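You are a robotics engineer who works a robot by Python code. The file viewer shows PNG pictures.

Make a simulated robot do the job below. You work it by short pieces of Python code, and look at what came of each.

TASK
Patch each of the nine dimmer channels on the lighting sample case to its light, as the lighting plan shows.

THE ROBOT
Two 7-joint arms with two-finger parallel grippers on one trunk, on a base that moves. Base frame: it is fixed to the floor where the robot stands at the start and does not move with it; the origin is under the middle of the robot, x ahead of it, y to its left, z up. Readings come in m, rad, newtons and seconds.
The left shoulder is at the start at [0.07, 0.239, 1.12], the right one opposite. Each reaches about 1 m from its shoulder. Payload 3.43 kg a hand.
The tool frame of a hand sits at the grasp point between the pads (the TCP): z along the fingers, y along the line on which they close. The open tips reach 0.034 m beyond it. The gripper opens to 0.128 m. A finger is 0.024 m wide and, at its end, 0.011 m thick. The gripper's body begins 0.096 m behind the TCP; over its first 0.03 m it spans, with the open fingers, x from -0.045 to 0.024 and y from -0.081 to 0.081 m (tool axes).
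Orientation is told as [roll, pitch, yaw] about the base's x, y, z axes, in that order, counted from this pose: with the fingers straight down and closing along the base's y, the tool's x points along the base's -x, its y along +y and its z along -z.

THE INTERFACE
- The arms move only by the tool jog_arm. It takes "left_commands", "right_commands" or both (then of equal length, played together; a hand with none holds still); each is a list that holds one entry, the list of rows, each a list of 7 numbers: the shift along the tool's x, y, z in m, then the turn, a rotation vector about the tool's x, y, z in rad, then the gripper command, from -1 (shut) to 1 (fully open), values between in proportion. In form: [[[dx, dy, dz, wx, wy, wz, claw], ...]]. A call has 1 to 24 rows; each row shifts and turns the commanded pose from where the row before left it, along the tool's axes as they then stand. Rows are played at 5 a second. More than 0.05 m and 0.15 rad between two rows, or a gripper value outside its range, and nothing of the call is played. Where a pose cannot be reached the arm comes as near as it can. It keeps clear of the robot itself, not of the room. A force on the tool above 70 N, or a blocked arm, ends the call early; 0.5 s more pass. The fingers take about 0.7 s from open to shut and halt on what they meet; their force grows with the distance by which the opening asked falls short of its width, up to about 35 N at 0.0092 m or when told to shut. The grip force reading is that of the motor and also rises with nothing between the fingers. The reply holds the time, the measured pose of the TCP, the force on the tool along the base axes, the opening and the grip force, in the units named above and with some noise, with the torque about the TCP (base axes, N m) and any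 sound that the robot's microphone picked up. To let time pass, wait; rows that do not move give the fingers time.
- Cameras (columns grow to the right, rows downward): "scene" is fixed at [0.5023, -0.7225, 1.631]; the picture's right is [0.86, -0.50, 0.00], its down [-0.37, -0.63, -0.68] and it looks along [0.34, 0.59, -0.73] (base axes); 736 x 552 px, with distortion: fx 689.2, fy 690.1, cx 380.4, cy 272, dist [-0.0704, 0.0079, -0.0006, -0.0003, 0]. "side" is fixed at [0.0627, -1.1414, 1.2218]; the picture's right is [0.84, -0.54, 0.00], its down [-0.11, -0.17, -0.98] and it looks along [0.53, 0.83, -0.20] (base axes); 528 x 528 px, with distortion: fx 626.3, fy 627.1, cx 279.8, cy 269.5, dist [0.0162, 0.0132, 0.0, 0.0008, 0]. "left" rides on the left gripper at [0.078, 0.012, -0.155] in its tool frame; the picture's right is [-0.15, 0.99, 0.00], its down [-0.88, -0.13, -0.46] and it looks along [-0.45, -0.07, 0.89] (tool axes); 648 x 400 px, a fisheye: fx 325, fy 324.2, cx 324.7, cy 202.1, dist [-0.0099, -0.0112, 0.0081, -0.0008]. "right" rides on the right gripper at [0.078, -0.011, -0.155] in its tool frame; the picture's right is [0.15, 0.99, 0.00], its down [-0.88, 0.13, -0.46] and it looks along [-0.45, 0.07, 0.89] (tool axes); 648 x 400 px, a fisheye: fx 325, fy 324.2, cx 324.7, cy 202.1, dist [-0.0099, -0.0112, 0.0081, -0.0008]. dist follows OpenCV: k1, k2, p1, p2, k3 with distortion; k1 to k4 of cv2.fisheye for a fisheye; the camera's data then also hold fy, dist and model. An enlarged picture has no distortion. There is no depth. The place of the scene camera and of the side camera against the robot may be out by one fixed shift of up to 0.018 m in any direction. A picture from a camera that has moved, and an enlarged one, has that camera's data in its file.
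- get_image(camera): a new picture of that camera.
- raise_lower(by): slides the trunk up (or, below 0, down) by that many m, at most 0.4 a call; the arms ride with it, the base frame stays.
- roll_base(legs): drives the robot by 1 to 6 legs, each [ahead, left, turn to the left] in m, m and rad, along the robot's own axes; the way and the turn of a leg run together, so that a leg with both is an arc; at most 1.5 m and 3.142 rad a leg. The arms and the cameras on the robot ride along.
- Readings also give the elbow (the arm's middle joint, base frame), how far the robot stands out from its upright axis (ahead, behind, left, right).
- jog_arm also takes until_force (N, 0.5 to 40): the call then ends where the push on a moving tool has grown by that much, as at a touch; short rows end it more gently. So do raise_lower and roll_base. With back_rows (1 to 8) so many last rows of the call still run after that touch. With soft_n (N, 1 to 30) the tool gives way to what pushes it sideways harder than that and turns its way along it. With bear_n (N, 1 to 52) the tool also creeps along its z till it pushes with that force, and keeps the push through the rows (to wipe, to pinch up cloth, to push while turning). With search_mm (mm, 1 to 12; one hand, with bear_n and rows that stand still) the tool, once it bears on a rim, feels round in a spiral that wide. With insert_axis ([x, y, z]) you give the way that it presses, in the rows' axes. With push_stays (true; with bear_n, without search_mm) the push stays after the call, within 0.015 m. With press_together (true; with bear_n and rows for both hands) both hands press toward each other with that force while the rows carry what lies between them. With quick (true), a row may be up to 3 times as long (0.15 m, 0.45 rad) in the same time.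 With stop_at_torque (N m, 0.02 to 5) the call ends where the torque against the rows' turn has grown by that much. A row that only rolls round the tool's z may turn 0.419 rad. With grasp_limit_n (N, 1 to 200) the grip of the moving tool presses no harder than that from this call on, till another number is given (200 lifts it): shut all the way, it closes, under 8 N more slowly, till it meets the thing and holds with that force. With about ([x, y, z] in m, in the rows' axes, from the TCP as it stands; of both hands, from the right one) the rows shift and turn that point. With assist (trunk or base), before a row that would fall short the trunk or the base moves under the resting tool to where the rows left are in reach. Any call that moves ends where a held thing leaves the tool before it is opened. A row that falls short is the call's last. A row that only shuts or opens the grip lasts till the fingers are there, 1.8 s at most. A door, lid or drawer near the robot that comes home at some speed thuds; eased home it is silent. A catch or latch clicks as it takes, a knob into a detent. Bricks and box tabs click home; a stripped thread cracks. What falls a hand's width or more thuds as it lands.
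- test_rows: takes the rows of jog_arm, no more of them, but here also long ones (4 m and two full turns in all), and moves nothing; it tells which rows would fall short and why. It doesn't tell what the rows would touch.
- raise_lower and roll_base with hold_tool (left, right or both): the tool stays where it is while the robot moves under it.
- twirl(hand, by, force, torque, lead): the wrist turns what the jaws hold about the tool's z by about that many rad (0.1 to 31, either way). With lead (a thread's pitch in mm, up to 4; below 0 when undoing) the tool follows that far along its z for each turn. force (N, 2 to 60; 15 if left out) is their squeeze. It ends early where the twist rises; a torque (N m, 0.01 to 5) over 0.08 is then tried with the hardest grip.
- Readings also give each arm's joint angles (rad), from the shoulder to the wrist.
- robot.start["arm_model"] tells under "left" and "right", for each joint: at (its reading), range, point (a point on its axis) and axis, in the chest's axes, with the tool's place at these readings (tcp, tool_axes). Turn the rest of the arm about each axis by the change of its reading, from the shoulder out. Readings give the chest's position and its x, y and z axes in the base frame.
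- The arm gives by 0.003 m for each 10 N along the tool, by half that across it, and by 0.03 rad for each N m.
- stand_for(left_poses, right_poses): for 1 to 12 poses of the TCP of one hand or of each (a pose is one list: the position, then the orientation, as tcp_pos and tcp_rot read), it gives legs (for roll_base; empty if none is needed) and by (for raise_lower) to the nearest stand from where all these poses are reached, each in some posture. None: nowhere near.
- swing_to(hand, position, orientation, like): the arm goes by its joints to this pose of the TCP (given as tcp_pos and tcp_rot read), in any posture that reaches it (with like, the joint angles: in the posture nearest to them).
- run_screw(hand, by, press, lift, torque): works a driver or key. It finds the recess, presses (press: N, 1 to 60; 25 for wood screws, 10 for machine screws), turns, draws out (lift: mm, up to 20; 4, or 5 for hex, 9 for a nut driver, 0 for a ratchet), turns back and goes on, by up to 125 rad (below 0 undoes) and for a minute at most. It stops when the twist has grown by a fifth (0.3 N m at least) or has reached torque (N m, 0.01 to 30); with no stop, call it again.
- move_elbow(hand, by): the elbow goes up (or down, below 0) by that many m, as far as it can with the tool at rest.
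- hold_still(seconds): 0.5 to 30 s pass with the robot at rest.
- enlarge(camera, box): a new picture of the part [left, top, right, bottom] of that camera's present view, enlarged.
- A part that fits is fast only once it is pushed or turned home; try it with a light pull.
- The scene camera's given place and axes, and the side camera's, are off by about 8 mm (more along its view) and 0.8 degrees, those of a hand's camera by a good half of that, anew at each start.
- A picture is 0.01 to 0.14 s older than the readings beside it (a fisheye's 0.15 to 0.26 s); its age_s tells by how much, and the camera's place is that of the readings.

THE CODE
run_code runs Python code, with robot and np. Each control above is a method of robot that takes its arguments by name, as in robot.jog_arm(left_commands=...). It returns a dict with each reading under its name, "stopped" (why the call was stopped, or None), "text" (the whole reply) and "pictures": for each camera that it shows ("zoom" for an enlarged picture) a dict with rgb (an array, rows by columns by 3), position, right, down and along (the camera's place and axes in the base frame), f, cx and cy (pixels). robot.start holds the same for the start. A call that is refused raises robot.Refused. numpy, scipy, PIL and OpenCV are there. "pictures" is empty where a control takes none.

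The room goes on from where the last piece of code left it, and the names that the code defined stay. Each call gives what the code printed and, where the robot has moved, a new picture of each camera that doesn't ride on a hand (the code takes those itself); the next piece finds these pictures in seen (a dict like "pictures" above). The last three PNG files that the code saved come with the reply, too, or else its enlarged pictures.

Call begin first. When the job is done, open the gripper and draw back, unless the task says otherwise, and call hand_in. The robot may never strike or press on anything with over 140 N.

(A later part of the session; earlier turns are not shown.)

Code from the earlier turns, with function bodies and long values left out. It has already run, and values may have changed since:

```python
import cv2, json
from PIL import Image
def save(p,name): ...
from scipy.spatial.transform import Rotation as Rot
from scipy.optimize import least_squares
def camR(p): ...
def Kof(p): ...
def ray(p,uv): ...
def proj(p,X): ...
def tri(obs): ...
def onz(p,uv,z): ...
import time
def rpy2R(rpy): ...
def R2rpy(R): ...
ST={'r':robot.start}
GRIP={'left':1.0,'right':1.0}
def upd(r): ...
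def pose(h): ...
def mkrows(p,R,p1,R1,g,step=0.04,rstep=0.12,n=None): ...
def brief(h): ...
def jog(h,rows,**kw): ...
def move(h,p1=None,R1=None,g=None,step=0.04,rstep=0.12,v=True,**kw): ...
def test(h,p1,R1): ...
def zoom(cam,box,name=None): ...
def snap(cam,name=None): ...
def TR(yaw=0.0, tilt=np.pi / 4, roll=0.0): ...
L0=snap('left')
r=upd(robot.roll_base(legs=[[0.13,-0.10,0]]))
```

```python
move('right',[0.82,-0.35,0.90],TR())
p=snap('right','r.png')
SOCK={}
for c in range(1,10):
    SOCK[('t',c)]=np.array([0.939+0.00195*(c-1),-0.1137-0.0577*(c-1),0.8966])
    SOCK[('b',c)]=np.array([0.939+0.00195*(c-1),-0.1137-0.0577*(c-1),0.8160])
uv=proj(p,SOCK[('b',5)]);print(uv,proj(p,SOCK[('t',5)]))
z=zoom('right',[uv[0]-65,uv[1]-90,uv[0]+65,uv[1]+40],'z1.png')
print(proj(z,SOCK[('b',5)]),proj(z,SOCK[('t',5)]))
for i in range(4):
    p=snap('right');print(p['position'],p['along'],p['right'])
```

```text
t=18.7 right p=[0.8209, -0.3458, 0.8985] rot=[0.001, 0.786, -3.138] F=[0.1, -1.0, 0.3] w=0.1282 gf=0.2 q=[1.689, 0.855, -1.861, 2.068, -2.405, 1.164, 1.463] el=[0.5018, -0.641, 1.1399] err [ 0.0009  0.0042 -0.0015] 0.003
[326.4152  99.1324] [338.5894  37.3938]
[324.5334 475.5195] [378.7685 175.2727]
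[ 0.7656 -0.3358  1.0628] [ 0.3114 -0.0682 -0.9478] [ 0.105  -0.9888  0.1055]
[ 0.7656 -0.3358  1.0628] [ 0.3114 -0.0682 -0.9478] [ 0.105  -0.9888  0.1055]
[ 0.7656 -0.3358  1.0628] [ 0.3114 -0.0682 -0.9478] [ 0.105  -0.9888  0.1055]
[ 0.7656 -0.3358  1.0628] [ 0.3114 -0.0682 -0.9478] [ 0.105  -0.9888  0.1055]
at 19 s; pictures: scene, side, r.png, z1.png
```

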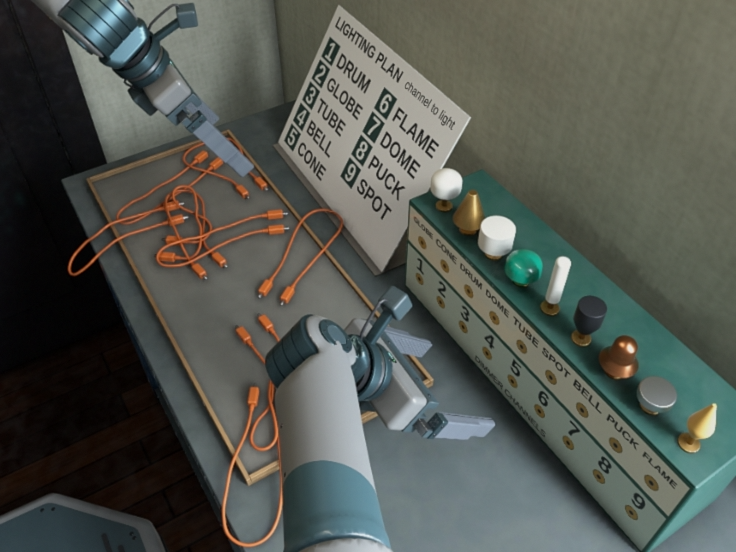

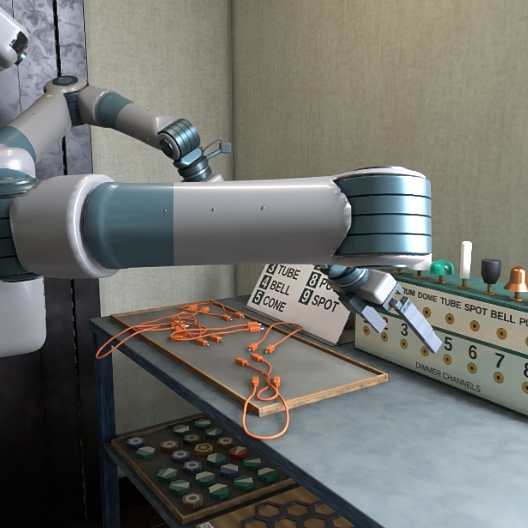

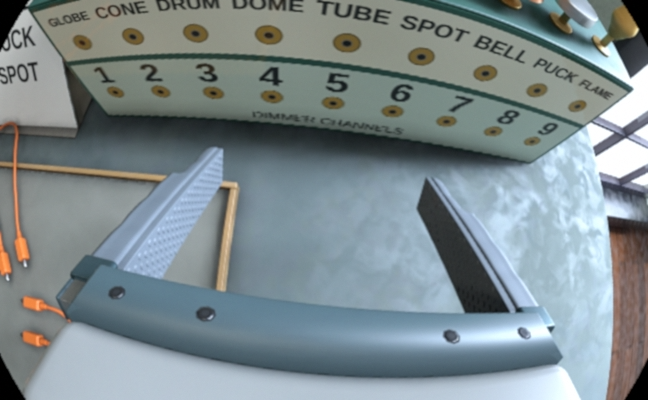

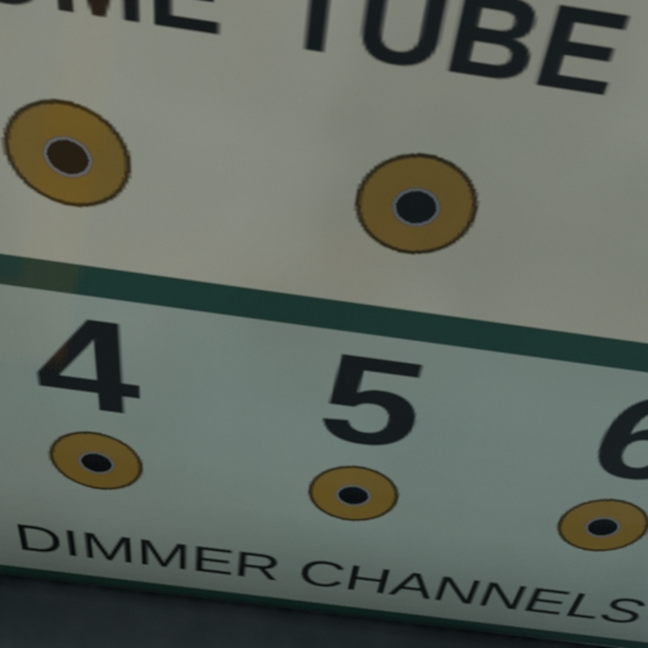

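```python
from scipy import ndimage as ndi
def still(s=0.5): return upd(robot.hold_still(seconds=s))
def find_rings(p):
    rgb=p['rgb']; hsv=cv2.cvtColor(cv2.GaussianBlur(rgb,(0,0),0.8),cv2.COLOR_RGB2HSV).astype(int)
    m=(hsv[...,0]>=15)&(hsv[...,0]<=32)&(hsv[...,1]>105)&(hsv[...,2]>45)
    lab,n=ndi.label(m); out=[]
    for i,sl in enumerate(ndi.find_objects(lab)):
        b=lab[sl]==i+1
        if b.sum()<150: continue
        if sl[0].start==0 or sl[1].start==0 or sl[0].stop==m.shape[0] or sl[1].stop==m.shape[1]: continue
        f=ndi.binary_fill_holes(b); 
        cs,_=cv2.findContours(f.astype(np.uint8),cv2.RETR_EXTERNAL,cv2.CHAIN_APPROX_NONE)
        if len(cs[0])<8: continue
        e=cv2.fitEllipse(cs[0]); ar=np.pi*(e[1][0]+1)*(e[1][1]+1)/4
        if abs(f.sum()/ar-1)>0.06: continue
        h=f&~b; l2,n2=ndi.label(h)
        if n2==0: continue
        k=np.argmax(ndi.sum(h,l2,range(1,n2+1)))+1; h=l2==k
        if not 0.06<h.sum()/f.sum()<0.25: continue
        cy,cx=ndi.center_of_mass(h); oy,ox=ndi.center_of_mass(f)
        out.append(dict(uv=np.array([cx+sl[1].start,cy+sl[0].start]),outer=np.array([ox+sl[1].start,oy+sl[0].start]),area=f.sum(),harea=h.sum()))
    return out
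CAL={'left':np.zeros(6),'right':np.zeros(6)}
def fixcam(p,h,c=None):
    c=CAL[h] if c is None else c
    Rc=camR(p).T  # cam->base
    u,_,vt=np.linalg.svd(Rc);Rc=u@vt
    q=dict(p); q['position']=np.array(p['position'])+Rc@c[:3]
    Rn=Rc@Rot.from_rotvec(c[3:]).as_matrix()
    q['right'],q['down'],q['along']=Rn.T
    return q
OBS=[]
def collect(h,keys=None,tol=0.02):
    p=snap(h); pf=fixcam(p,h); done=set(); n=0; vid=len(set((o['view']) for o in OBS))
    for k in (keys or SOCK):
        if k in done: continue
        uv=proj(pf,SOCK[k])
        if not(70<uv[0]<578 and 14<uv[1]<300): continue
        u0=np.clip(uv[0]-54,0,540);v0=np.clip(uv[1]-54,0,290)
        z=zoom(h,[u0,v0,u0+108,v0+108]); zf=fixcam(z,h)
        for g in find_rings(z):
            d=ray(zf,g['uv'])
            ds={kk:np.linalg.norm(np.cross(SOCK[kk]-zf['position'],d)) for kk in SOCK}
            kk=min(ds,key=ds.get)
            if ds[kk]<tol and kk not in done:
                done.add(kk); OBS.append(dict(h=h,view=vid,k=kk,cam={a:b for a,b in z.items() if a!='rgb'},uv=g['uv'],outer=g['outer'],area=g['area'],harea=g['harea']));n+=1
    return sorted(done)
t0=time.time()
still(); print(collect('right'),time.time()-t0)
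for pos,R in [([0.86,-0.30,0.85],TR()),([0.84,-0.48,0.86],TR(0.0,0.9)),([0.80,-0.40,0.88],TR(0.45,1.0)),([0.80,-0.33,0.88],TR(-0.45,1.0)),([0.83,-0.33,0.86],TR(0,1.1,0.4)),([0.83,-0.4,0.86],TR(0,1.1,-0.4)),([0.85,-0.2,0.92],TR(0,0.8))]:
    move('right',pos,R); still(0.7); print(collect('right'),time.time()-t0)
```

```text
[('b', 1), ('b', 2), ('b', 3), ('b', 4), ('b', 5), ('b', 6), ('b', 7), ('b', 8), ('t', 1), ('t', 2), ('t', 3), ('t', 4), ('t', 5), ('t', 6), ('t', 7), ('t', 8)] 10.631343841552734
t=20.2 right p=[0.8578, -0.3031, 0.8509] rot=[0.003, 0.785, 3.133] F=[1.1, 0.2, 0.2] w=0.1282 gf=0.0 q=[1.576, 0.705, -1.855, 1.911, -2.489, 1.141, 1.522] el=[0.5446, -0.5936, 1.1114] err [-0.0022 -0.0031  0.0009] 0.011
[('b', 1), ('b', 2), ('b', 3), ('b', 4), ('b', 5), ('b', 6), ('b', 7), ('t', 2), ('t', 3), ('t', 4), ('t', 5), ('t', 6), ('t', 7)] 21.51633858680725
t=22.5 right p=[0.8446, -0.4785, 0.8585] rot=[-0.002, 0.896, -3.139] F=[0.7, -0.2, -0.4] w=0.1282 gf=0.1 q=[1.604, 1.087, -1.916, 1.946, -2.604, 0.84, 1.363] el=[0.4242, -0.7038, 1.1115] err [ 0.0046  0.0015 -0.0015] 0.006
[('b', 1), ('b', 2), ('b', 3), ('b', 4), ('b', 5), ('b', 6), ('b', 7), ('b', 8), ('b', 9), ('t', 3), ('t', 4), ('t', 5), ('t', 7), ('t', 8), ('t', 9)] 31.644721031188965
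t=24.6 right p=[0.7982, -0.4015, 0.8809] rot=[0.004, 1.009, -2.686] F=[-0.2, -0.3, 0.4] w=0.1282 gf=0.0 q=[1.607, 1.171, -1.941, 2.063, -2.651, 0.49, 1.122] el=[0.3943, -0.7215, 1.1155] err [-0.0018 -0.0015  0.0009] 0.01
[('b', 1), ('b', 2), ('b', 3), ('b', 4), ('b', 5), ('b', 6), ('b', 7), ('b', 8), ('b', 9), ('t', 2), ('t', 5), ('t', 6), ('t', 7), ('t', 8), ('t', 9)] 41.936150550842285
t=27.5 right p=[0.7981, -0.3294, 0.8828] rot=[-0.007, 0.995, 2.689] F=[0.0, -1.1, -0.3] w=0.1282 gf=0.1 q=[1.466, 0.648, -1.749, 2.114, -2.702, 1.78, 1.916] el=[0.5573, -0.5722, 1.0713] err [-0.0019  0.0006  0.0028] 0.007
[('b', 1), ('b', 2), ('b', 3), ('b', 4), ('b', 5), ('b', 6), ('b', 7), ('b', 8), ('t', 2), ('t', 3), ('t', 4), ('t', 5), ('t', 6), ('t', 7), ('t', 8), ('t', 9)] 53.211538314819336
t=29.9 right p=[0.8157, -0.3308, 0.8691] rot=[-0.414, 0.99, 2.577] F=[-0.4, 0.1, -0.7] w=0.1282 gf=0.2 q=[1.848, 0.639, -2.36, 2.143, -2.873, 1.253, 2.393] el=[0.5474, -0.5752, 1.1958] err [-0.0143 -0.0008  0.0091] 0.269
[('b', 1), ('b', 2), ('b', 3), ('b', 4), ('b', 5), ('b', 6), ('b', 7), ('b', 8), ('t', 1), ('t', 2), ('t', 3), ('t', 4), ('t', 5), ('t', 6), ('t', 7), ('t', 8), ('t', 9)] 65.05661392211914
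t=31.7 right p=[0.8238, -0.362, 0.8677] rot=[0.159, 1.057, -3.119] F=[-1.0, -0.3, -0.4] w=0.1282 gf=0.1 q=[1.969, 0.548, -2.566, 2.121, -2.864, 1.225, 2.253] el=[0.5547, -0.5484, 1.2366] err [-0.0062  0.038   0.0077] 0.347
[('b', 1), ('b', 2), ('b', 3), ('b', 4), ('b', 5), ('b', 6), ('b', 7), ('b', 8), ('b', 9), ('t', 1), ('t', 2), ('t', 3), ('t', 4), ('t', 5), ('t', 6), ('t', 7), ('t', 8), ('t', 9)] 76.47327256202698
t=34.2 right p=[0.8522, -0.1987, 0.9207] rot=[0.007, 0.803, -3.138] F=[-0.2, -0.1, -0.3] w=0.1282 gf=0.1 q=[1.927, 0.408, -2.14, 1.913, -2.295, 1.096, 1.812] el=[0.5825, -0.4846, 1.2377] err [0.0022 0.0013 0.0007] 0.006
[('b', 1), ('b', 2), ('b', 3), ('b', 4), ('b', 5), ('b', 6), ('t', 1), ('t', 2), ('t', 3), ('t', 4), ('t', 5)] 89.45612359046936
at 35 s; pictures: scene, side, 149_zoom.png, 150_zoom.png, 151_zoom.png
```

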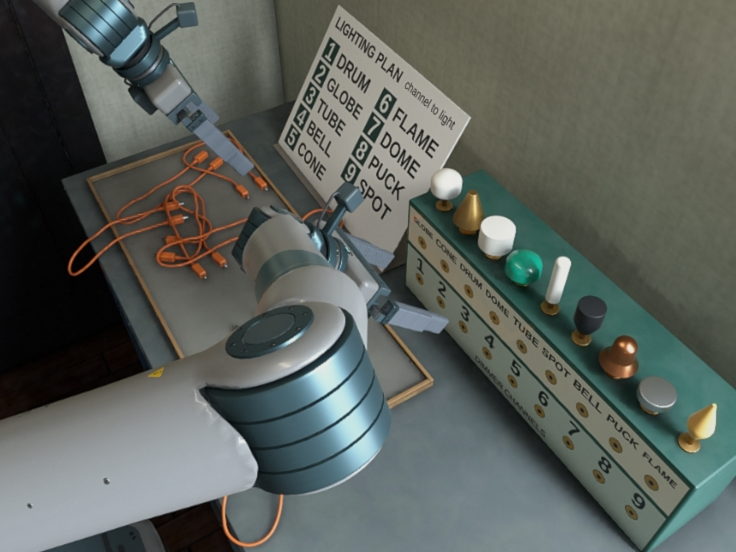

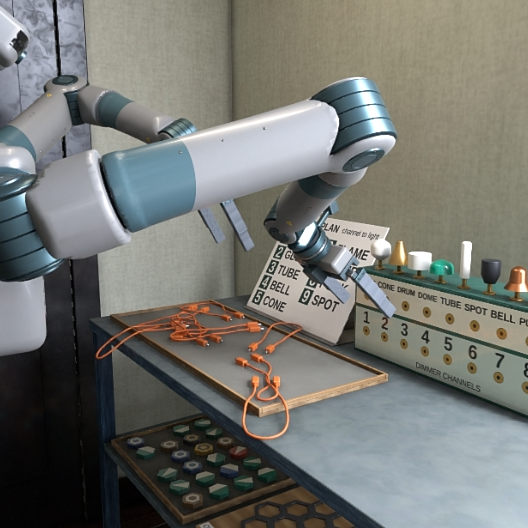

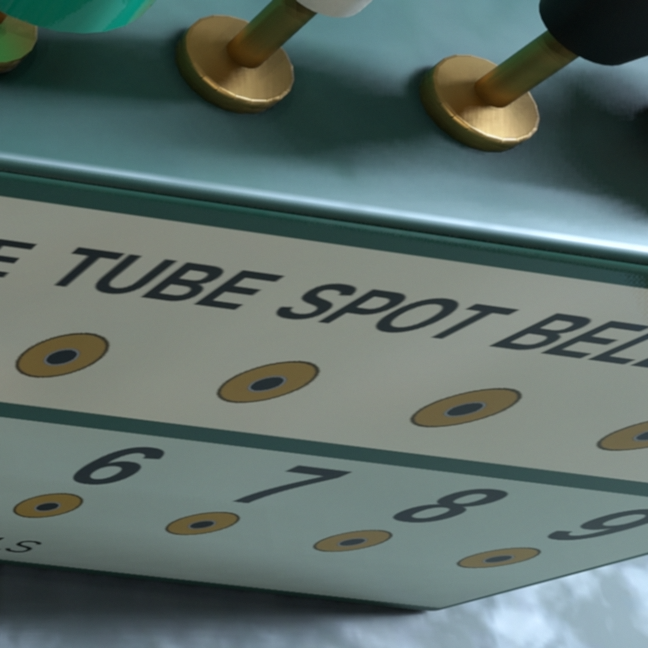

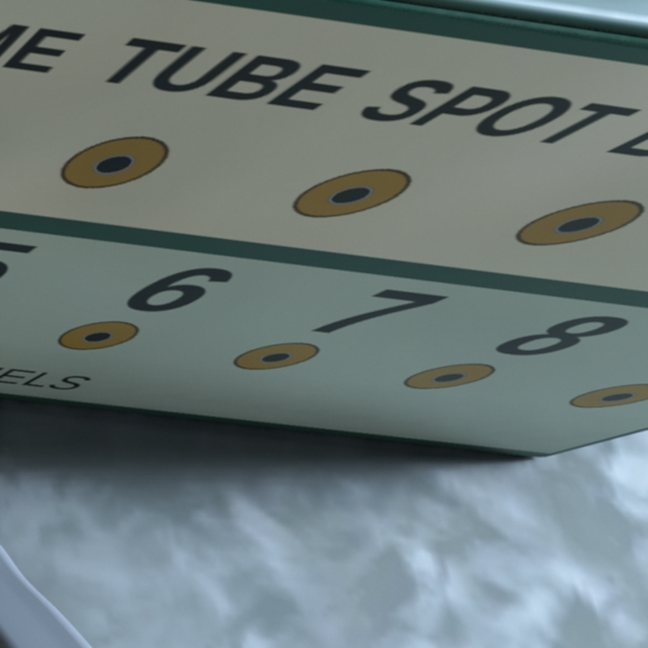

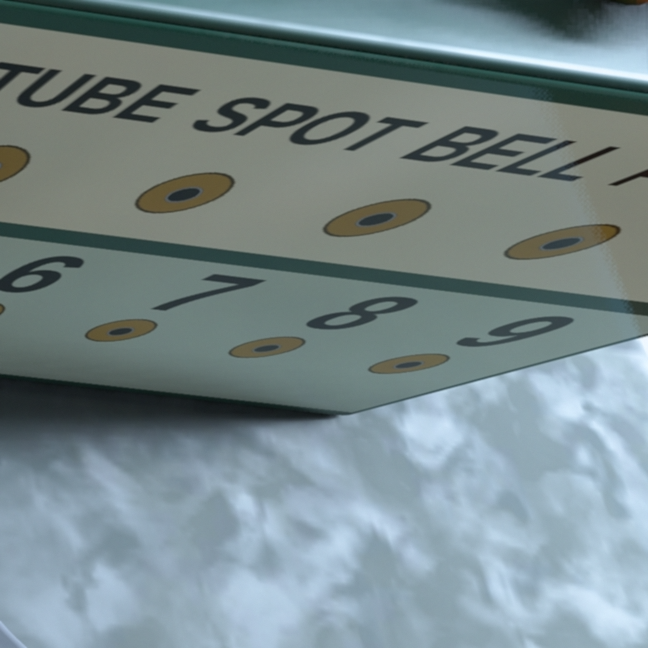

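```python
def grid(g):
    x0,y0,z0,yaw,sp,dz=g
    out={}
    for c in range(1,10):
        b=np.array([x0,y0,z0])+(c-5)*sp*np.array([np.sin(yaw),-np.cos(yaw),0])
        out[('b',c)]=b; out[('t',c)]=b+[0,0,dz]
    return out
def pproj(p,X):
    c=(np.atleast_2d(X)-p['position'])@camR(p).T
    return np.c_[c[:,0]/c[:,2]*p['f']+p['cx'],c[:,1]/c[:,2]*p['f']+p['cy']]
def ba(hands=('right',),key='uv',sp=0.0004,sr=0.001):
    obs=[o for o in OBS if o['h'] in hands]; views=sorted(set(o['view'] for o in obs))
    def res(x,full=False):
        G=grid(x[:6]); r=[]
        nv=6+6*len(hands)
        for o in obs:
            i=hands.index(o['h']); j=views.index(o['view'])
            c=x[6+6*i:12+6*i]+x[nv+6*j:nv+6*j+6]
            p=fixcam(o['cam'],o['h'],c); r.append((pproj(p,G[o['k']])[0]-o[key])/1.0)
        r=np.concatenate(r)
        if full: return r
        pri=[x[6+6*i:12+6*i]/np.array([.004]*3+[.008]*3) for i in range(len(hands))]
        pri+=[x[nv+6*j:nv+6*j+6]/np.array([sp]*3+[sr]*3) for j in range(len(views))]
        return np.concatenate([r]+pri)
    x0=np.r_[0.947,-0.345,0.816,0.034,0.0577,0.08,np.zeros(6*len(hands)+6*len(views))]
    s=least_squares(res,x0,x_scale=0.001,loss='soft_l1',f_scale=2)
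    r=res(s.x,True); cov=np.linalg.inv(s.jac.T@s.jac)
    print('rms px',r.std(),np.abs(r).max()); n=6+6*len(hands)
    print('grid',s.x[:6].round(5),np.sqrt(np.diag(cov))[:6]); 
    for i,h in enumerate(hands): print(h,s.x[6+6*i:12+6*i],np.sqrt(np.diag(cov))[6+6*i:12+6*i])
    print(s.x[n:].reshape(-1,6))
    return s.x
x=ba(); x2=ba(key='outer')
Image.new('RGB',(8,8)).save('n.png')
```

```text
rms px 0.24707522028599052 0.945087587074795
grid [ 0.9464 -0.3513  0.8153  0.032   0.0569  0.0798] [0.0007 0.0007 0.0012 0.0018 0.0001 0.0002]
right [ 0.002  -0.0039  0.0014 -0.0036 -0.0026 -0.0013] [0.0007 0.0008 0.0013 0.0008 0.0009 0.0017]
[[-0.0009 -0.     -0.0007  0.0002 -0.0006  0.0001]
 [-0.0002  0.0001  0.0006 -0.      0.0003 -0.0001]
 [ 0.0002 -0.0004 -0.0009  0.0009  0.0004 -0.0001]
 [-0.0001 -0.      0.0003 -0.0005 -0.0001 -0.0007]
 [ 0.0002  0.0004  0.0007 -0.0011  0.0002 -0.    ]
 [ 0.0002  0.0002 -0.0007  0.      0.0001 -0.0004]
 [-0.0001 -0.0002  0.0016 -0.0001  0.     -0.    ]
 [ 0.0004 -0.0001 -0.0004  0.0005 -0.0004  0.0015]]
rms px 0.3718140125266289 1.4030176331253585
grid [ 0.947  -0.3512  0.8152  0.0322  0.0569  0.0799] [0.0007 0.0007 0.0012 0.0019 0.0001 0.0002]
right [ 0.0019 -0.0039  0.0017 -0.0033 -0.0027 -0.0016] [0.0007 0.0008 0.0013 0.0008 0.0009 0.0017]
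[[-0.0009 -0.     -0.0007  0.0004 -0.0006  0.0001]
 [-0.0001  0.0001  0.0007  0.0003  0.0003 -0.0002]
 [ 0.0002 -0.0004 -0.0007  0.0009  0.0006  0.0001]
 [-0.0001 -0.      0.0003 -0.0005 -0.0001 -0.0006]
 [ 0.0002  0.0003  0.0007 -0.0014  0.0001 -0.0001]
 [ 0.0002  0.0003 -0.0007 -0.0002  0.0001 -0.0004]
 [-0.0002 -0.0002  0.0016 -0.0003  0.0002 -0.0001]
 [ 0.0004 -0.0001 -0.0006  0.0007 -0.0007  0.0016]]
at 35 s; pictures: n.png
```

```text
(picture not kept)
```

```python
CAL['right']=x[6:12].copy(); SOCK=grid(x[:6]); GRID=x[:6].copy()
move('right',[0.72,-0.55,0.98],TR())
move('left',[0.74,0.0,1.0],TR())
for pos,R in [([0.82,-0.15,0.92],TR(0,0.8)),([0.85,-0.2,0.86],TR(-0.3,0.8)),([0.80,-0.2,0.90],TR(-0.6,0.9)),([0.80,-0.12,0.92],TR(0.2,0.9)),([0.80,-0.15,0.92],TR(-0.2,0.8,0.3)),([0.80,-0.15,0.92],TR(-0.2,0.8,-0.3))]:
    move('left',pos,R); still(0.7); print(collect('left'))
move('left',[0.70,0.1,1.02],TR(0,0.5))
x=ba(('right','left'),sp=0.0007)
snap('left','l.png')
```

```text
t=38.0 right p=[0.7182, -0.5507, 0.9766] rot=[0.004, 0.782, -3.136] F=[-1.3, 0.1, 0.2] w=0.1282 gf=0.1 q=[2.152, 1.431, -2.114, 2.213, -2.101, 1.016, 0.942] el=[0.2818, -0.7585, 1.1457] err [-0.0018 -0.0007 -0.0034] 0.005
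t=39.6 left p=[0.7376, -0.0015, 1.0005] rot=[-0.002, 0.791, -3.139] F=[0.5, 0.6, 0.2] w=0.1279 gf=0.1 q=[2.149, 0.452, -2.089, 2.251, -2.133, 1.25, 1.948] el=[0.5422, 0.3049, 1.3168] err [-0.0024 -0.0015  0.0005] 0.007
t=41.1 left p=[0.819, -0.1527, 0.9216] rot=[-0.003, 0.793, 3.138] F=[-0.2, 0.4, 0.7] w=0.1279 gf=0.1 q=[1.923, 0.079, -2.075, 1.787, -2.161, 1.197, 1.937] el=[0.607, 0.1458, 1.2467] err [-0.001  -0.0027  0.0016] 0.007
[('b', 1), ('b', 2), ('b', 3), ('b', 4), ('b', 5), ('b', 6), ('t', 1), ('t', 2), ('t', 3), ('t', 4), ('t', 5), ('t', 6), ('t', 9)]
t=43.0 left p=[0.8505, -0.1978, 0.8591] rot=[0.0, 0.806, 2.845] F=[-0.3, -1.0, 0.0] w=0.1279 gf=0.0 q=[1.792, 0.066, -2.126, 1.651, -2.346, 0.925, 1.751] el=[0.6163, 0.1418, 1.1953] err [ 0.0005  0.0022 -0.0009] 0.007
[('b', 1), ('b', 2), ('b', 3), ('b', 4), ('b', 5), ('b', 6), ('t', 1), ('t', 2), ('t', 3), ('t', 5), ('t', 6)]
t=44.9 left p=[0.8012, -0.1993, 0.8998] rot=[-0.002, 0.894, 2.538] F=[-1.6, 0.6, -0.6] w=0.1279 gf=0.1 q=[1.857, 0.199, -2.121, 1.881, -2.555, 0.789, 1.709] el=[0.6134, 0.198, 1.2185] err [ 0.0012  0.0007 -0.0002] 0.006
[('b', 1), ('b', 2), ('b', 3), ('b', 4), ('b', 5), ('b', 6), ('b', 7), ('t', 1), ('t', 2), ('t', 3), ('t', 4), ('t', 5)]
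t=47.5 left p=[0.7988, -0.1194, 0.9193] rot=[0.005, 0.9, -2.941] F=[-0.6, -0.5, -0.5] w=0.1279 gf=0.0 q=[1.868, 0.084, -2.044, 1.878, -2.251, 1.473, 2.149] el=[0.616, 0.1454, 1.2261] err [-0.0012  0.0006 -0.0007] 0.005
[('b', 1), ('b', 2), ('b', 3), ('b', 4), ('b', 5), ('t', 1), ('t', 2), ('t', 3), ('t', 4)]
t=49.8 left p=[0.801, -0.1502, 0.9189] rot=[-0.42, 0.755, 2.655] F=[-0.2, 0.0, 0.2] w=0.1279 gf=0.1 q=[1.937, 0.033, -2.1, 1.834, -2.178, 1.297, 1.688] el=[0.6044, 0.1259, 1.2526] err [ 0.001  -0.0002 -0.0011] 0.01
[('b', 1), ('b', 2), ('b', 3), ('b', 4), ('b', 5), ('b', 6), ('t', 1), ('t', 2), ('t', 3), ('t', 4)]
t=52.7 left p=[0.8012, -0.151, 0.921] rot=[0.414, 0.758, -3.05] F=[0.5, -0.3, -0.6] w=0.1279 gf=0.0 q=[1.777, 0.33, -1.93, 1.95, -2.41, 0.997, 1.93] el=[0.6063, 0.2524, 1.1878] err [ 0.0012 -0.001   0.001 ] 0.004
[('b', 1), ('b', 2), ('b', 3), ('b', 4), ('b', 5), ('b', 6), ('t', 1), ('t', 2), ('t', 3), ('t', 4), ('t', 5), ('t', 6), ('t', 8)]
t=55.6 left p=[0.7022, 0.099, 1.0184] rot=[0.008, 0.498, -3.14] F=[0.9, -0.1, -0.4] w=0.1279 gf=0.0 q=[2.222, 0.749, -2.054, 2.225, -1.716, 1.196, 1.478] el=[0.4739, 0.4107, 1.3062] err [ 0.0022 -0.001  -0.0016] 0.008
rms px 0.23012768501140413 0.9704360475921021
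grid [ 0.9458 -0.3515  0.8152  0.0338  0.0568  0.0798] [0.0009 0.0008 0.0013 0.0019 0.0002 0.0002]
right [ 0.0025 -0.0034  0.0016 -0.0034 -0.0034 -0.0029] [0.0008 0.0009 0.0013 0.0008 0.0009 0.0018]
left [-0.0004 -0.0028 -0.0038 -0.0047  0.0068 -0.0001] [0.0009 0.0009 0.0013 0.0009 0.0009 0.0019]
[[-0.001  -0.     -0.0006  0.     -0.0002  0.0001]
 [-0.0002  0.0002  0.0006  0.0001  0.0005 -0.0002]
 [ 0.0001 -0.0007 -0.0008  0.0006  0.0004 -0.0002]
 [-0.0003 -0.      0.0002 -0.0004 -0.0002 -0.0007]
 [ 0.0005  0.0003  0.0008 -0.0006  0.      0.0001]
 [ 0.0004  0.0001 -0.0008 -0.     -0.0001 -0.0003]
 [-0.0001 -0.0002  0.0016  0.     -0.0001  0.0001]
 [ 0.0005  0.0001 -0.0005  0.0003 -0.0005  0.0013]
 [-0.0002 -0.0002 -0.0002  0.0006 -0.0001  0.0002]
 [ 0.0002  0.0001  0.0007 -0.0004 -0.0001 -0.0008]
 [-0.0001  0.0005 -0.0005 -0.0002 -0.0001  0.    ]
 [ 0.0003 -0.0009 -0.0018  0.0006  0.0013 -0.0009]
 [ 0.0001 -0.0001  0.0003 -0.0002  0.      0.0012]
 [-0.0004  0.0005  0.0008 -0.0005 -0.0007  0.0004]]
at 56 s; pictures: scene, side, l.png
```

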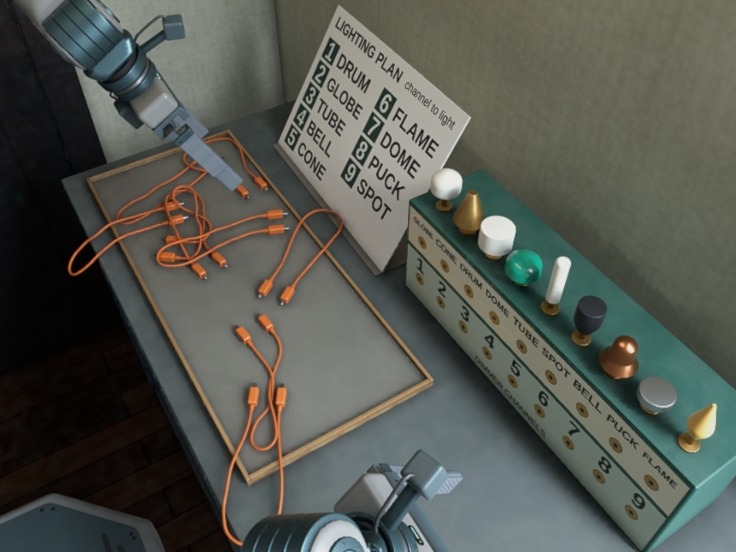

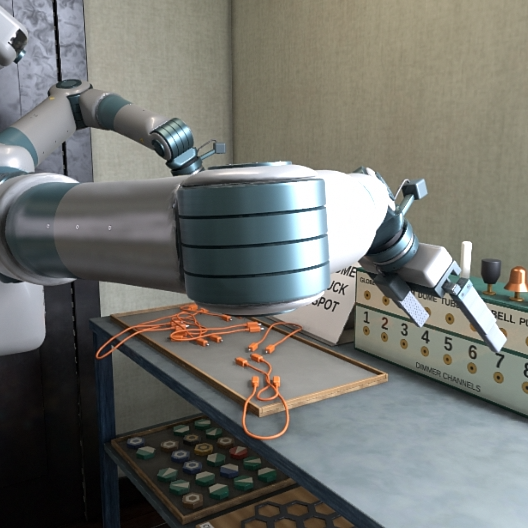

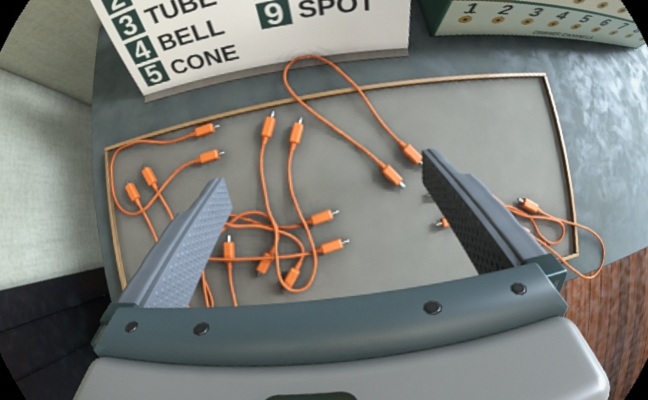

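```python
CAL['right']=x[6:12].copy(); CAL['left']=x[12:18].copy(); SOCK=grid(x[:6]); GRID=x[:6].copy()
def gcmd(w): return float(np.clip(w/0.064-1,-1,1))
def avgpose(h,n=3):
    P=[];Q=[]
    for i in range(n):
        still(0.5); p,R=pose(h); P.append(p);Q.append(R)
    return np.mean(P,0),Rot.from_matrix(Q).mean().as_matrix(),np.std(P,0)
def touch(h,dz=-0.04,f=3):
    p,R=pose(h)
    r=jog(h,mkrows(p,R,p+[0,0,dz],R,GRIP[h],step=0.002),until_force=f)
    print(brief(h)); a=avgpose(h); print(a[0],a[2],ST['r'][h+'_contact_force']); return a
move('right',[0.72,-0.45,0.82],TR(),g=gcmd(0.03))
a=touch('right',-0.04)
move('right',[0.72,-0.45,0.85],TR())
move('right',[0.78,-0.17,0.85],TR())
move('right',[0.78,-0.17,0.815],TR())
b=touch('right',-0.03)
move('right',[0.78,-0.17,0.85],TR())
snap('right','r.png')
```

```text
t=57.9 right p=[0.7216, -0.4509, 0.8201] rot=[-0.008, 0.783, 3.133] F=[0.1, 0.3, 0.5] w=0.0301 gf=0.1 q=[1.644, 1.169, -2.079, 2.269, -2.697, 1.021, 1.539] el=[0.3925, -0.7211, 1.1161] err [ 0.0016 -0.0009  0.0001] 0.007
STOPPED: stopped in row 18 (right hand): the force on the tool changed by as much as was asked; the commanded pose now lies on the row's line, as far along as the tool got
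t=62.0 right p=[0.7218, -0.4482, 0.7922] rot=[-0.007, 0.783, 3.135] F=[0.3, -0.7, 0.2] w=0.0302 gf=0.0 q=[1.562, 1.147, -2.068, 2.238, -2.775, 1.009, 1.581] el=[0.4014, -0.7202, 1.0983]
[ 0.7218 -0.4482  0.7923] [0. 0. 0.] [0.3, -0.6, -0.5]
t=64.5 right p=[0.7212, -0.4489, 0.8513] rot=[-0.004, 0.788, 3.138] F=[0.3, -0.5, 0.1] w=0.0301 gf=0.0 q=[1.674, 1.19, -2.018, 2.302, -2.615, 1.061, 1.475] el=[0.3824, -0.7264, 1.1236] err [0.0012 0.0011 0.0013] 0.004
t=66.7 right p=[0.7779, -0.171, 0.8463] rot=[0.008, 0.785, -3.139] F=[-0.4, 1.2, 1.0] w=0.0301 gf=0.0 q=[1.592, 0.442, -1.881, 2.07, -2.496, 1.436, 1.813] el=[0.601, -0.4929, 1.1084] err [-0.0021 -0.001  -0.0037] 0.006
t=67.5 right p=[0.7816, -0.1692, 0.8172] rot=[0.0, 0.787, -3.138] F=[0.2, 0.2, 0.0] w=0.0301 gf=0.1 q=[1.527, 0.436, -1.909, 2.035, -2.578, 1.403, 1.829] el=[0.5961, -0.4946, 1.0922] err [0.0016 0.0008 0.0022] 0.004
STOPPED: stopped in row 12 (right hand): the force on the tool changed by as much as was asked; the commanded pose now lies on the row's line, as far along as the tool got
t=70.3 right p=[0.7807, -0.1689, 0.7988] rot=[0.001, 0.785, -3.138] F=[-1.6, 0.7, 0.7] w=0.0302 gf=0.5 q=[1.492, 0.431, -1.915, 2.014, -2.609, 1.396, 1.831] el=[0.5952, -0.4907, 1.0766]
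[ 0.7806 -0.1691  0.7988] [0.0002 0.     0.    ] [0.4, 0.8, 0.4]
t=73.4 right p=[0.779, -0.1686, 0.8511] rot=[0.0, 0.786, -3.137] F=[0.1, 0.0, -0.5] w=0.0301 gf=0.0 q=[1.573, 0.445, -1.868, 2.066, -2.51, 1.433, 1.801] el=[0.5983, -0.4967, 1.1113] err [-0.001   0.0014  0.0011] 0.005
at 73 s; pictures: scene, side, r.png
```

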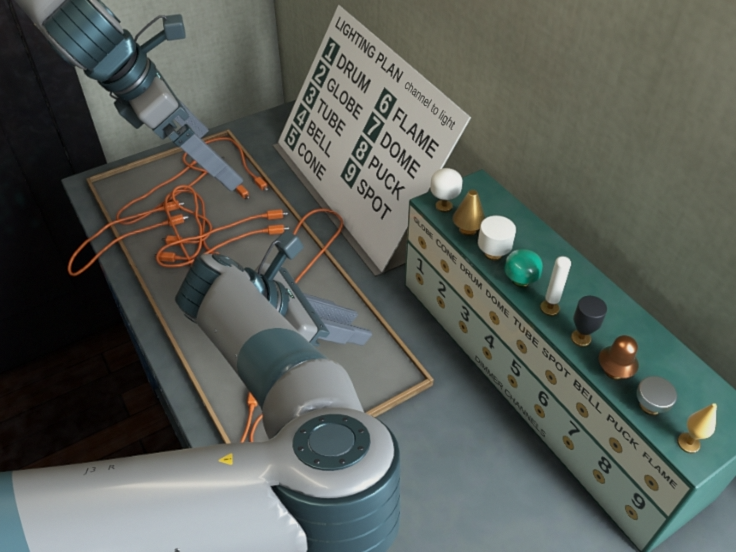

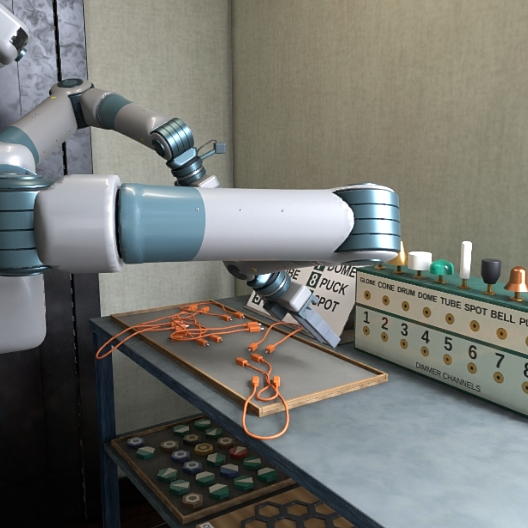

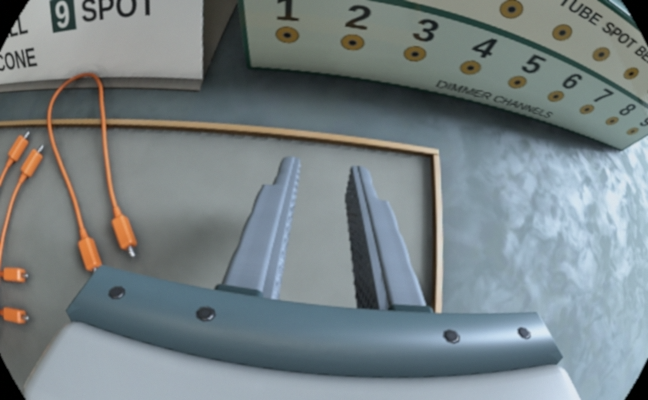

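```python
ZT=0.7597; ZF=0.766
def goto(h,p1,R1=None,g=None,tol=0.0007,n=2,v=True,**kw):
    p1=np.array(p1,float); R1=pose(h)[1] if R1 is None else R1
    r=move(h,p1,R1,g,v=False,**kw)
    if r['stopped']: print(brief(h)); return False
    for i in range(n+1):
        still(0.5); p,R=pose(h); e=np.linalg.norm(p-p1); er=np.linalg.norm(Rot.from_matrix(R.T@R1).as_rotvec())
        if (e<tol and er<0.012) or i==n or e>0.012: break
        move(h,p1,R1,v=False)
    if v or e>0.004 or er>0.03: print(brief(h),'err',(p-p1).round(4),round(float(er),3))
    return e<0.004 and er<0.03
def zoomat(h,X,half=54,name=None):
    p=fixcam(snap(h),h) if h in CAL else snap(h)
    uv=proj(p,X); H,W=p['rgb'].shape[:2]
    u0=np.clip(uv[0]-half,0,W-2*half);v0=np.clip(uv[1]-half,0,H-2*half)
    z=zoom(h,[u0,v0,u0+2*half,v0+2*half],name)
    return fixcam(z,h) if h in CAL else z
def ortho(p,c,size,z,res=0.0005,grid=0.05):
    # top view: up = +x, left = +y
    nx=int(size[0]/res);ny=int(size[1]/res)
    X=c[0]+size[0]/2-np.arange(nx)*res; Y=c[1]+size[1]/2-np.arange(ny)*res
    P=np.stack([np.repeat(X,ny),np.tile(Y,nx),np.full(nx*ny,z)],1)
    uv=(proj(p,P) if p.get('dist') is not None else pproj(p,P)).reshape(nx,ny,2).astype(np.float32)
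    im=cv2.remap(p['rgb'],uv[...,0],uv[...,1],cv2.INTER_LINEAR)
    if grid:
        ov=im.copy()
        for xx in np.arange(np.ceil(X[-1]/grid),X[0]/grid)*grid:
            i=int(round((X[0]-xx)/res));cv2.line(ov,(0,i),(ny,i),(255,255,0),1);cv2.putText(im,f'{xx:.2f}',(2,i-2),0,0.4,(255,255,0),1);cv2.putText(ov,f'{xx:.2f}',(2,i-2),0,0.4,(255,255,0),1)
        for yy in np.arange(np.ceil(Y[-1]/grid),Y[0]/grid)*grid:
            j=int(round((Y[0]-yy)/res));cv2.line(ov,(j,0),(j,nx),(255,255,0),1);cv2.putText(im,f'{yy:.2f}',(j+2,12),0,0.4,(255,255,0),1);cv2.putText(ov,f'{yy:.2f}',(j+2,12),0,0.4,(255,255,0),1)
        im=cv2.addWeighted(im,0.7,ov,0.3,0)
    return im
def sv(im,name): Image.fromarray(im).save(name)
move('right',[0.70,-0.2,0.90],TR(0.5,0.6),g=1.0)
goto('right',[0.60,-0.19,0.85],TR(1.0,0.6))
V1=zoomat('right',[0.65,-0.175,0.773],name='z1.png')
sv(ortho(V1,[0.65,-0.175],[0.09,0.09],0.773,0.00015,0.01),'o1.png')
snap('right','r.png')
```

```text
t=74.9 right p=[0.7012, -0.2033, 0.8997] rot=[-0.004, 0.604, -2.645] F=[-0.1, 0.2, 0.2] w=0.128 gf=0.1 q=[1.768, 0.707, -1.894, 2.278, -2.176, 1.077, 1.272] el=[0.5427, -0.5949, 1.1742] err [ 0.0012 -0.0033 -0.0003] 0.005
t=79.4 right p=[0.5991, -0.1902, 0.8487] rot=[0.003, 0.601, -2.136] F=[0.3, -0.7, 0.3] w=0.128 gf=0.1 q=[1.698, 0.798, -2.002, 2.442, -2.257, 0.845, 0.888] el=[0.5168, -0.6235, 1.1457] err [-0.0009 -0.0002 -0.0013] 0.005
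at 79 s; pictures: scene, side, z1.png, o1.png, r.png
```

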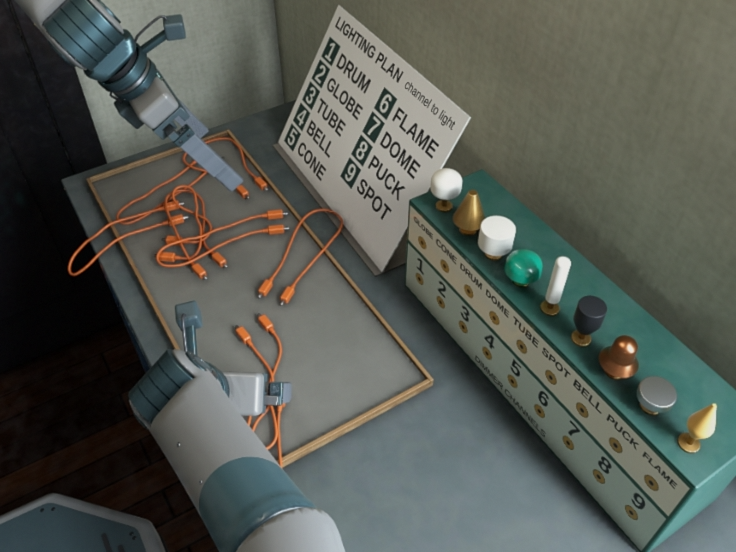

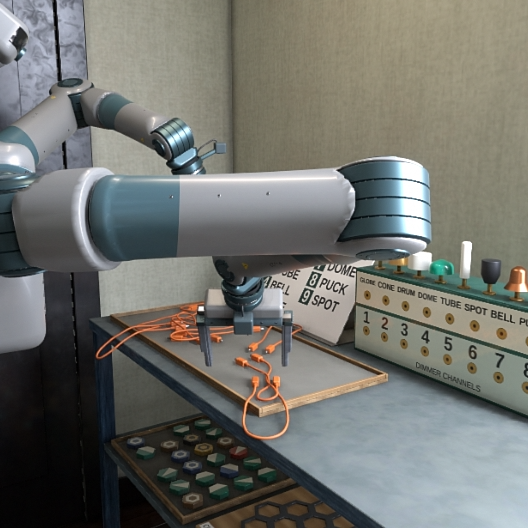

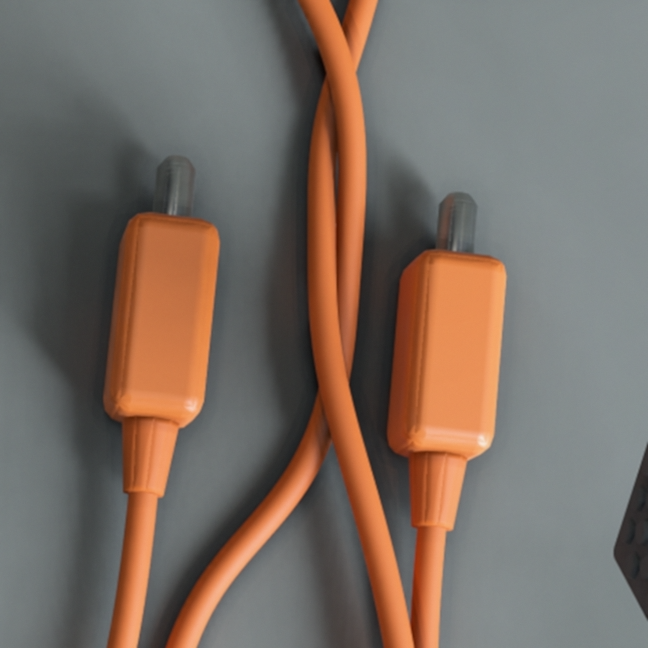

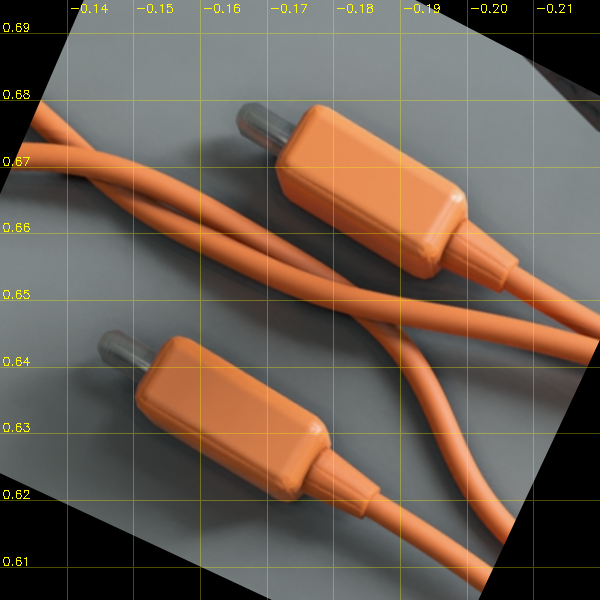

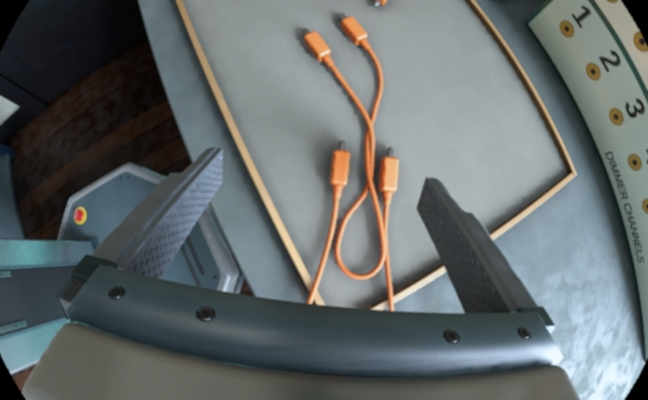

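```python
def orange(rgb):
    f=cv2.GaussianBlur(rgb,(0,0),0.7).astype(float)
    r,g,b=f[...,0],f[...,1],f[...,2]
    return ((r-b)/(r+b+12)>0.2)&((r-g)/(r+g+12)>0.09)&(r>45)
def sdt(m):
    m=ndi.binary_closing(m,iterations=1); 
    holes=ndi.binary_fill_holes(m)&~m; l,n=ndi.label(holes)
    if n:
        s=ndi.sum(holes,l,range(1,n+1)); m=m|np.isin(l,1+np.where(s<250)[0])
    m8=m.astype(np.uint8)
    d=cv2.distanceTransform(1-m8,cv2.DIST_L2,cv2.DIST_MASK_PRECISE)-cv2.distanceTransform(m8,cv2.DIST_L2,cv2.DIST_MASK_PRECISE)
    return cv2.GaussianBlur(d-0.5*np.sign(d),(0,0),0.8)
DIM=dict(L=0.026,W=0.012,H=0.015,r=0.0025,b0=0.0038,b1=0.0027,bl=0.009,pl=0.0085,pr=0.0024)
def boxsupport(u,D):
    return np.sign(u)*(np.array([D['L'],D['W'],D['H']])/2-D['r'])+u*D['r']
_sph=np.random.RandomState(0).randn(400,3);_sph/=np.linalg.norm(_sph,axis=1)[:,None]
_sph=np.r_[_sph,[[sx*1e-6+a,sy*1e-6+b,sz*1e-6+c] for sx in(1,-1) for sy in(1,-1) for sz in(1,-1) for a,b,c in[(sx,0,0),(0,sy,0),(0,0,sz)]]]
_an=np.linspace(0,2*np.pi,24,endpoint=False)
def ring(x,r): return np.c_[np.full(24,x),r*np.cos(_an),r*np.sin(_an)]
def parts(D):
    return boxsupport(_sph,D), np.r_[ring(-D['L']/2,D['b0']),ring(-D['L']/2-D['bl'],D['b1'])], np.r_[ring(D['L']/2,D['pr']),ring(D['L']/2+D['pl']-0.0015,D['pr']),ring(D['L']/2+D['pl'],D['pr']*0.45)]
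def hullidx(uv): return cv2.convexHull(uv.astype(np.float32),returnPoints=False)[:,0]
def samples(p,c,R,D,step=4):
    # outline samples as (part,i,j,t)
    P=parts(D); UV=[pproj(p,c+q@R.T) for q in P]; H=[hullidx(u) for u in UV]; poly=[u[h].astype(np.float32) for u,h in zip(UV,H)]
    cab=pproj(p,c+np.r_[ring(-D['L']/2-D['bl']+0.001,0.0024),ring(-D['L']/2-D['bl']-0.01,0.003)]@R.T);cab=cab[hullidx(cab)].astype(np.float32)
    S=[]
    for k in(0,1):
        h=H[k];u=UV[k];acc=0
        for a,b in zip(h,np.roll(h,-1)):
            l=np.linalg.norm(u[b]-u[a])
            while acc<l:
                t=acc/l;q=u[a]*(1-t)+u[b]*t;acc+=step
                qq=(float(q[0]),float(q[1]))
                if cv2.pointPolygonTest(poly[1-k],qq,True)>-2 or cv2.pointPolygonTest(cab,qq,True)>-2: continue
                if not(1<q[0]<p['rgb'].shape[1]-2 and 1<q[1]<p['rgb'].shape[0]-2): continue
                S.append((k,a,b,t))
            acc-=l
    return np.array(S)
def samp3(S,D):
    P=parts(D);A=np.r_[P[0],P[1]];off=S[:,0].astype(int)*len(P[0]);t=S[:,3:4]
    return A[off+S[:,1].astype(int)]*(1-t)+A[off+S[:,2].astype(int)]*t
def look(d,uv): return ndi.map_coordinates(d,[uv[:,1],uv[:,0]],order=1,mode='nearest')
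def plugR(yaw,pitch=0,roll=0): return Rot.from_euler('ZYX',[yaw,pitch,roll]).as_matrix()
def draw(p,c,R,D=None,im=None):
    D=D or DIM; im=p['rgb'].copy() if im is None else im
    for q,col in zip(parts(D),[(0,255,0),(0,255,255),(255,0,255)]):
        u=pproj(p,c+q@R.T);u=u[hullidx(u)]
        cv2.polylines(im,[np.round(u*16).astype(np.int32)],True,col,1,cv2.LINE_AA,4)
    return im
def fitplug(views,x0,sig,D=None,dims=(),scales=(8,4,2,1.5),keep=None):
    # x: cx,cy,cz,yaw,pitch,roll
    D=dict(D or DIM); 
    for v in views:
        if 'sdt' not in v: v['sdt']=sdt(orange(v['rgb']))
    x0=np.r_[x0,[D[k] for k in dims]]; sig=np.r_[sig,[0.003]*len(dims)]; x=x0.copy()
    def un(x):
        DD=dict(D);DD.update(zip(dims,x[6:]));return x[:3],plugR(*x[3:6]),DD
    for sc in scales:
        c,R,DD=un(x); SS=[samples(v,c,R,DD) for v in views]
        if keep is not None: SS=[S[keep(samp3(S,DD))] for S in SS]
        Q0=[samp3(S,DD) for S in SS]
        def raw(x):
            c,R,DD=un(x)
            return np.concatenate([look(v['sdt'],pproj(v,c+(samp3(S,DD) if dims else Q)@R.T)) for v,S,Q in zip(views,SS,Q0)])
        def res(y):
            x=x0+y*sig; r=raw(x)
            return np.r_[np.sign(r)*sc*np.sqrt(np.log1p((r/sc)**2))*0.5,y]
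        s=least_squares(res,(x-x0)/sig+1e-3,diff_step=None,jac='3-point',max_nfev=30); x=x0+s.x*sig
    r=raw(x); return x,float(np.mean(np.abs(r)<2)),un(x)
move('right',[0.66,-0.26,0.87],TR(0.6,0.8))
goto('right',[0.60,-0.17,0.82],TR(0.3,0.75))
V2=zoomat('right',[0.65,-0.175,0.773],half=60)
for x0 in ([0.632,-0.165,0.7735,1.05,0,0],[0.666,-0.186,0.7735,1.03,0,0]):
    xx,q,(c,R,DD)=fitplug([V1,V2],x0,[.004,.004,.002,.1,.03,.03],dims=('L','W','H','r','b0','b1','bl'))
    print(xx,q); V1['im']=draw(V1,c,R,DD,V1.get('im'));V2['im']=draw(V2,c,R,DD,V2.get('im'))
sv(V1['im'],'a.png');sv(V2['im'],'b.png')
```

```text
t=81.4 right p=[0.6579, -0.2579, 0.8695] rot=[0.001, 0.798, -2.54] F=[-0.5, 0.8, 0.6] w=0.128 gf=0.2 q=[1.555, 0.988, -1.871, 2.463, -2.578, 0.965, 1.206] el=[0.4631, -0.681, 1.1085] err [-0.0021  0.0021 -0.0005] 0.002
t=82.8 right p=[0.6392, -0.2273, 0.8528] rot=[-0.006, 0.784, -2.645] F=[0.8, 0.1, -0.6] w=0.128 gf=0.0 q=[1.48, 0.852, -1.852, 2.519, -2.677, 1.201, 1.415] el=[0.5003, -0.6391, 1.0835] err [ 0.0392 -0.0573  0.0328] 0.204
[ 0.6314 -0.1656  0.7755  1.0237 -0.0052 -0.0014  0.0283  0.0132  0.0128  0.0037  0.004   0.0029  0.0092] 0.8496732026143791
[ 0.6653 -0.186   0.7748  1.0237  0.0094 -0.0035  0.0282  0.0133  0.0125  0.0035  0.004   0.003   0.0093] 0.8372093023255814
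at 83 s; pictures: scene, side, a.png, b.png
```

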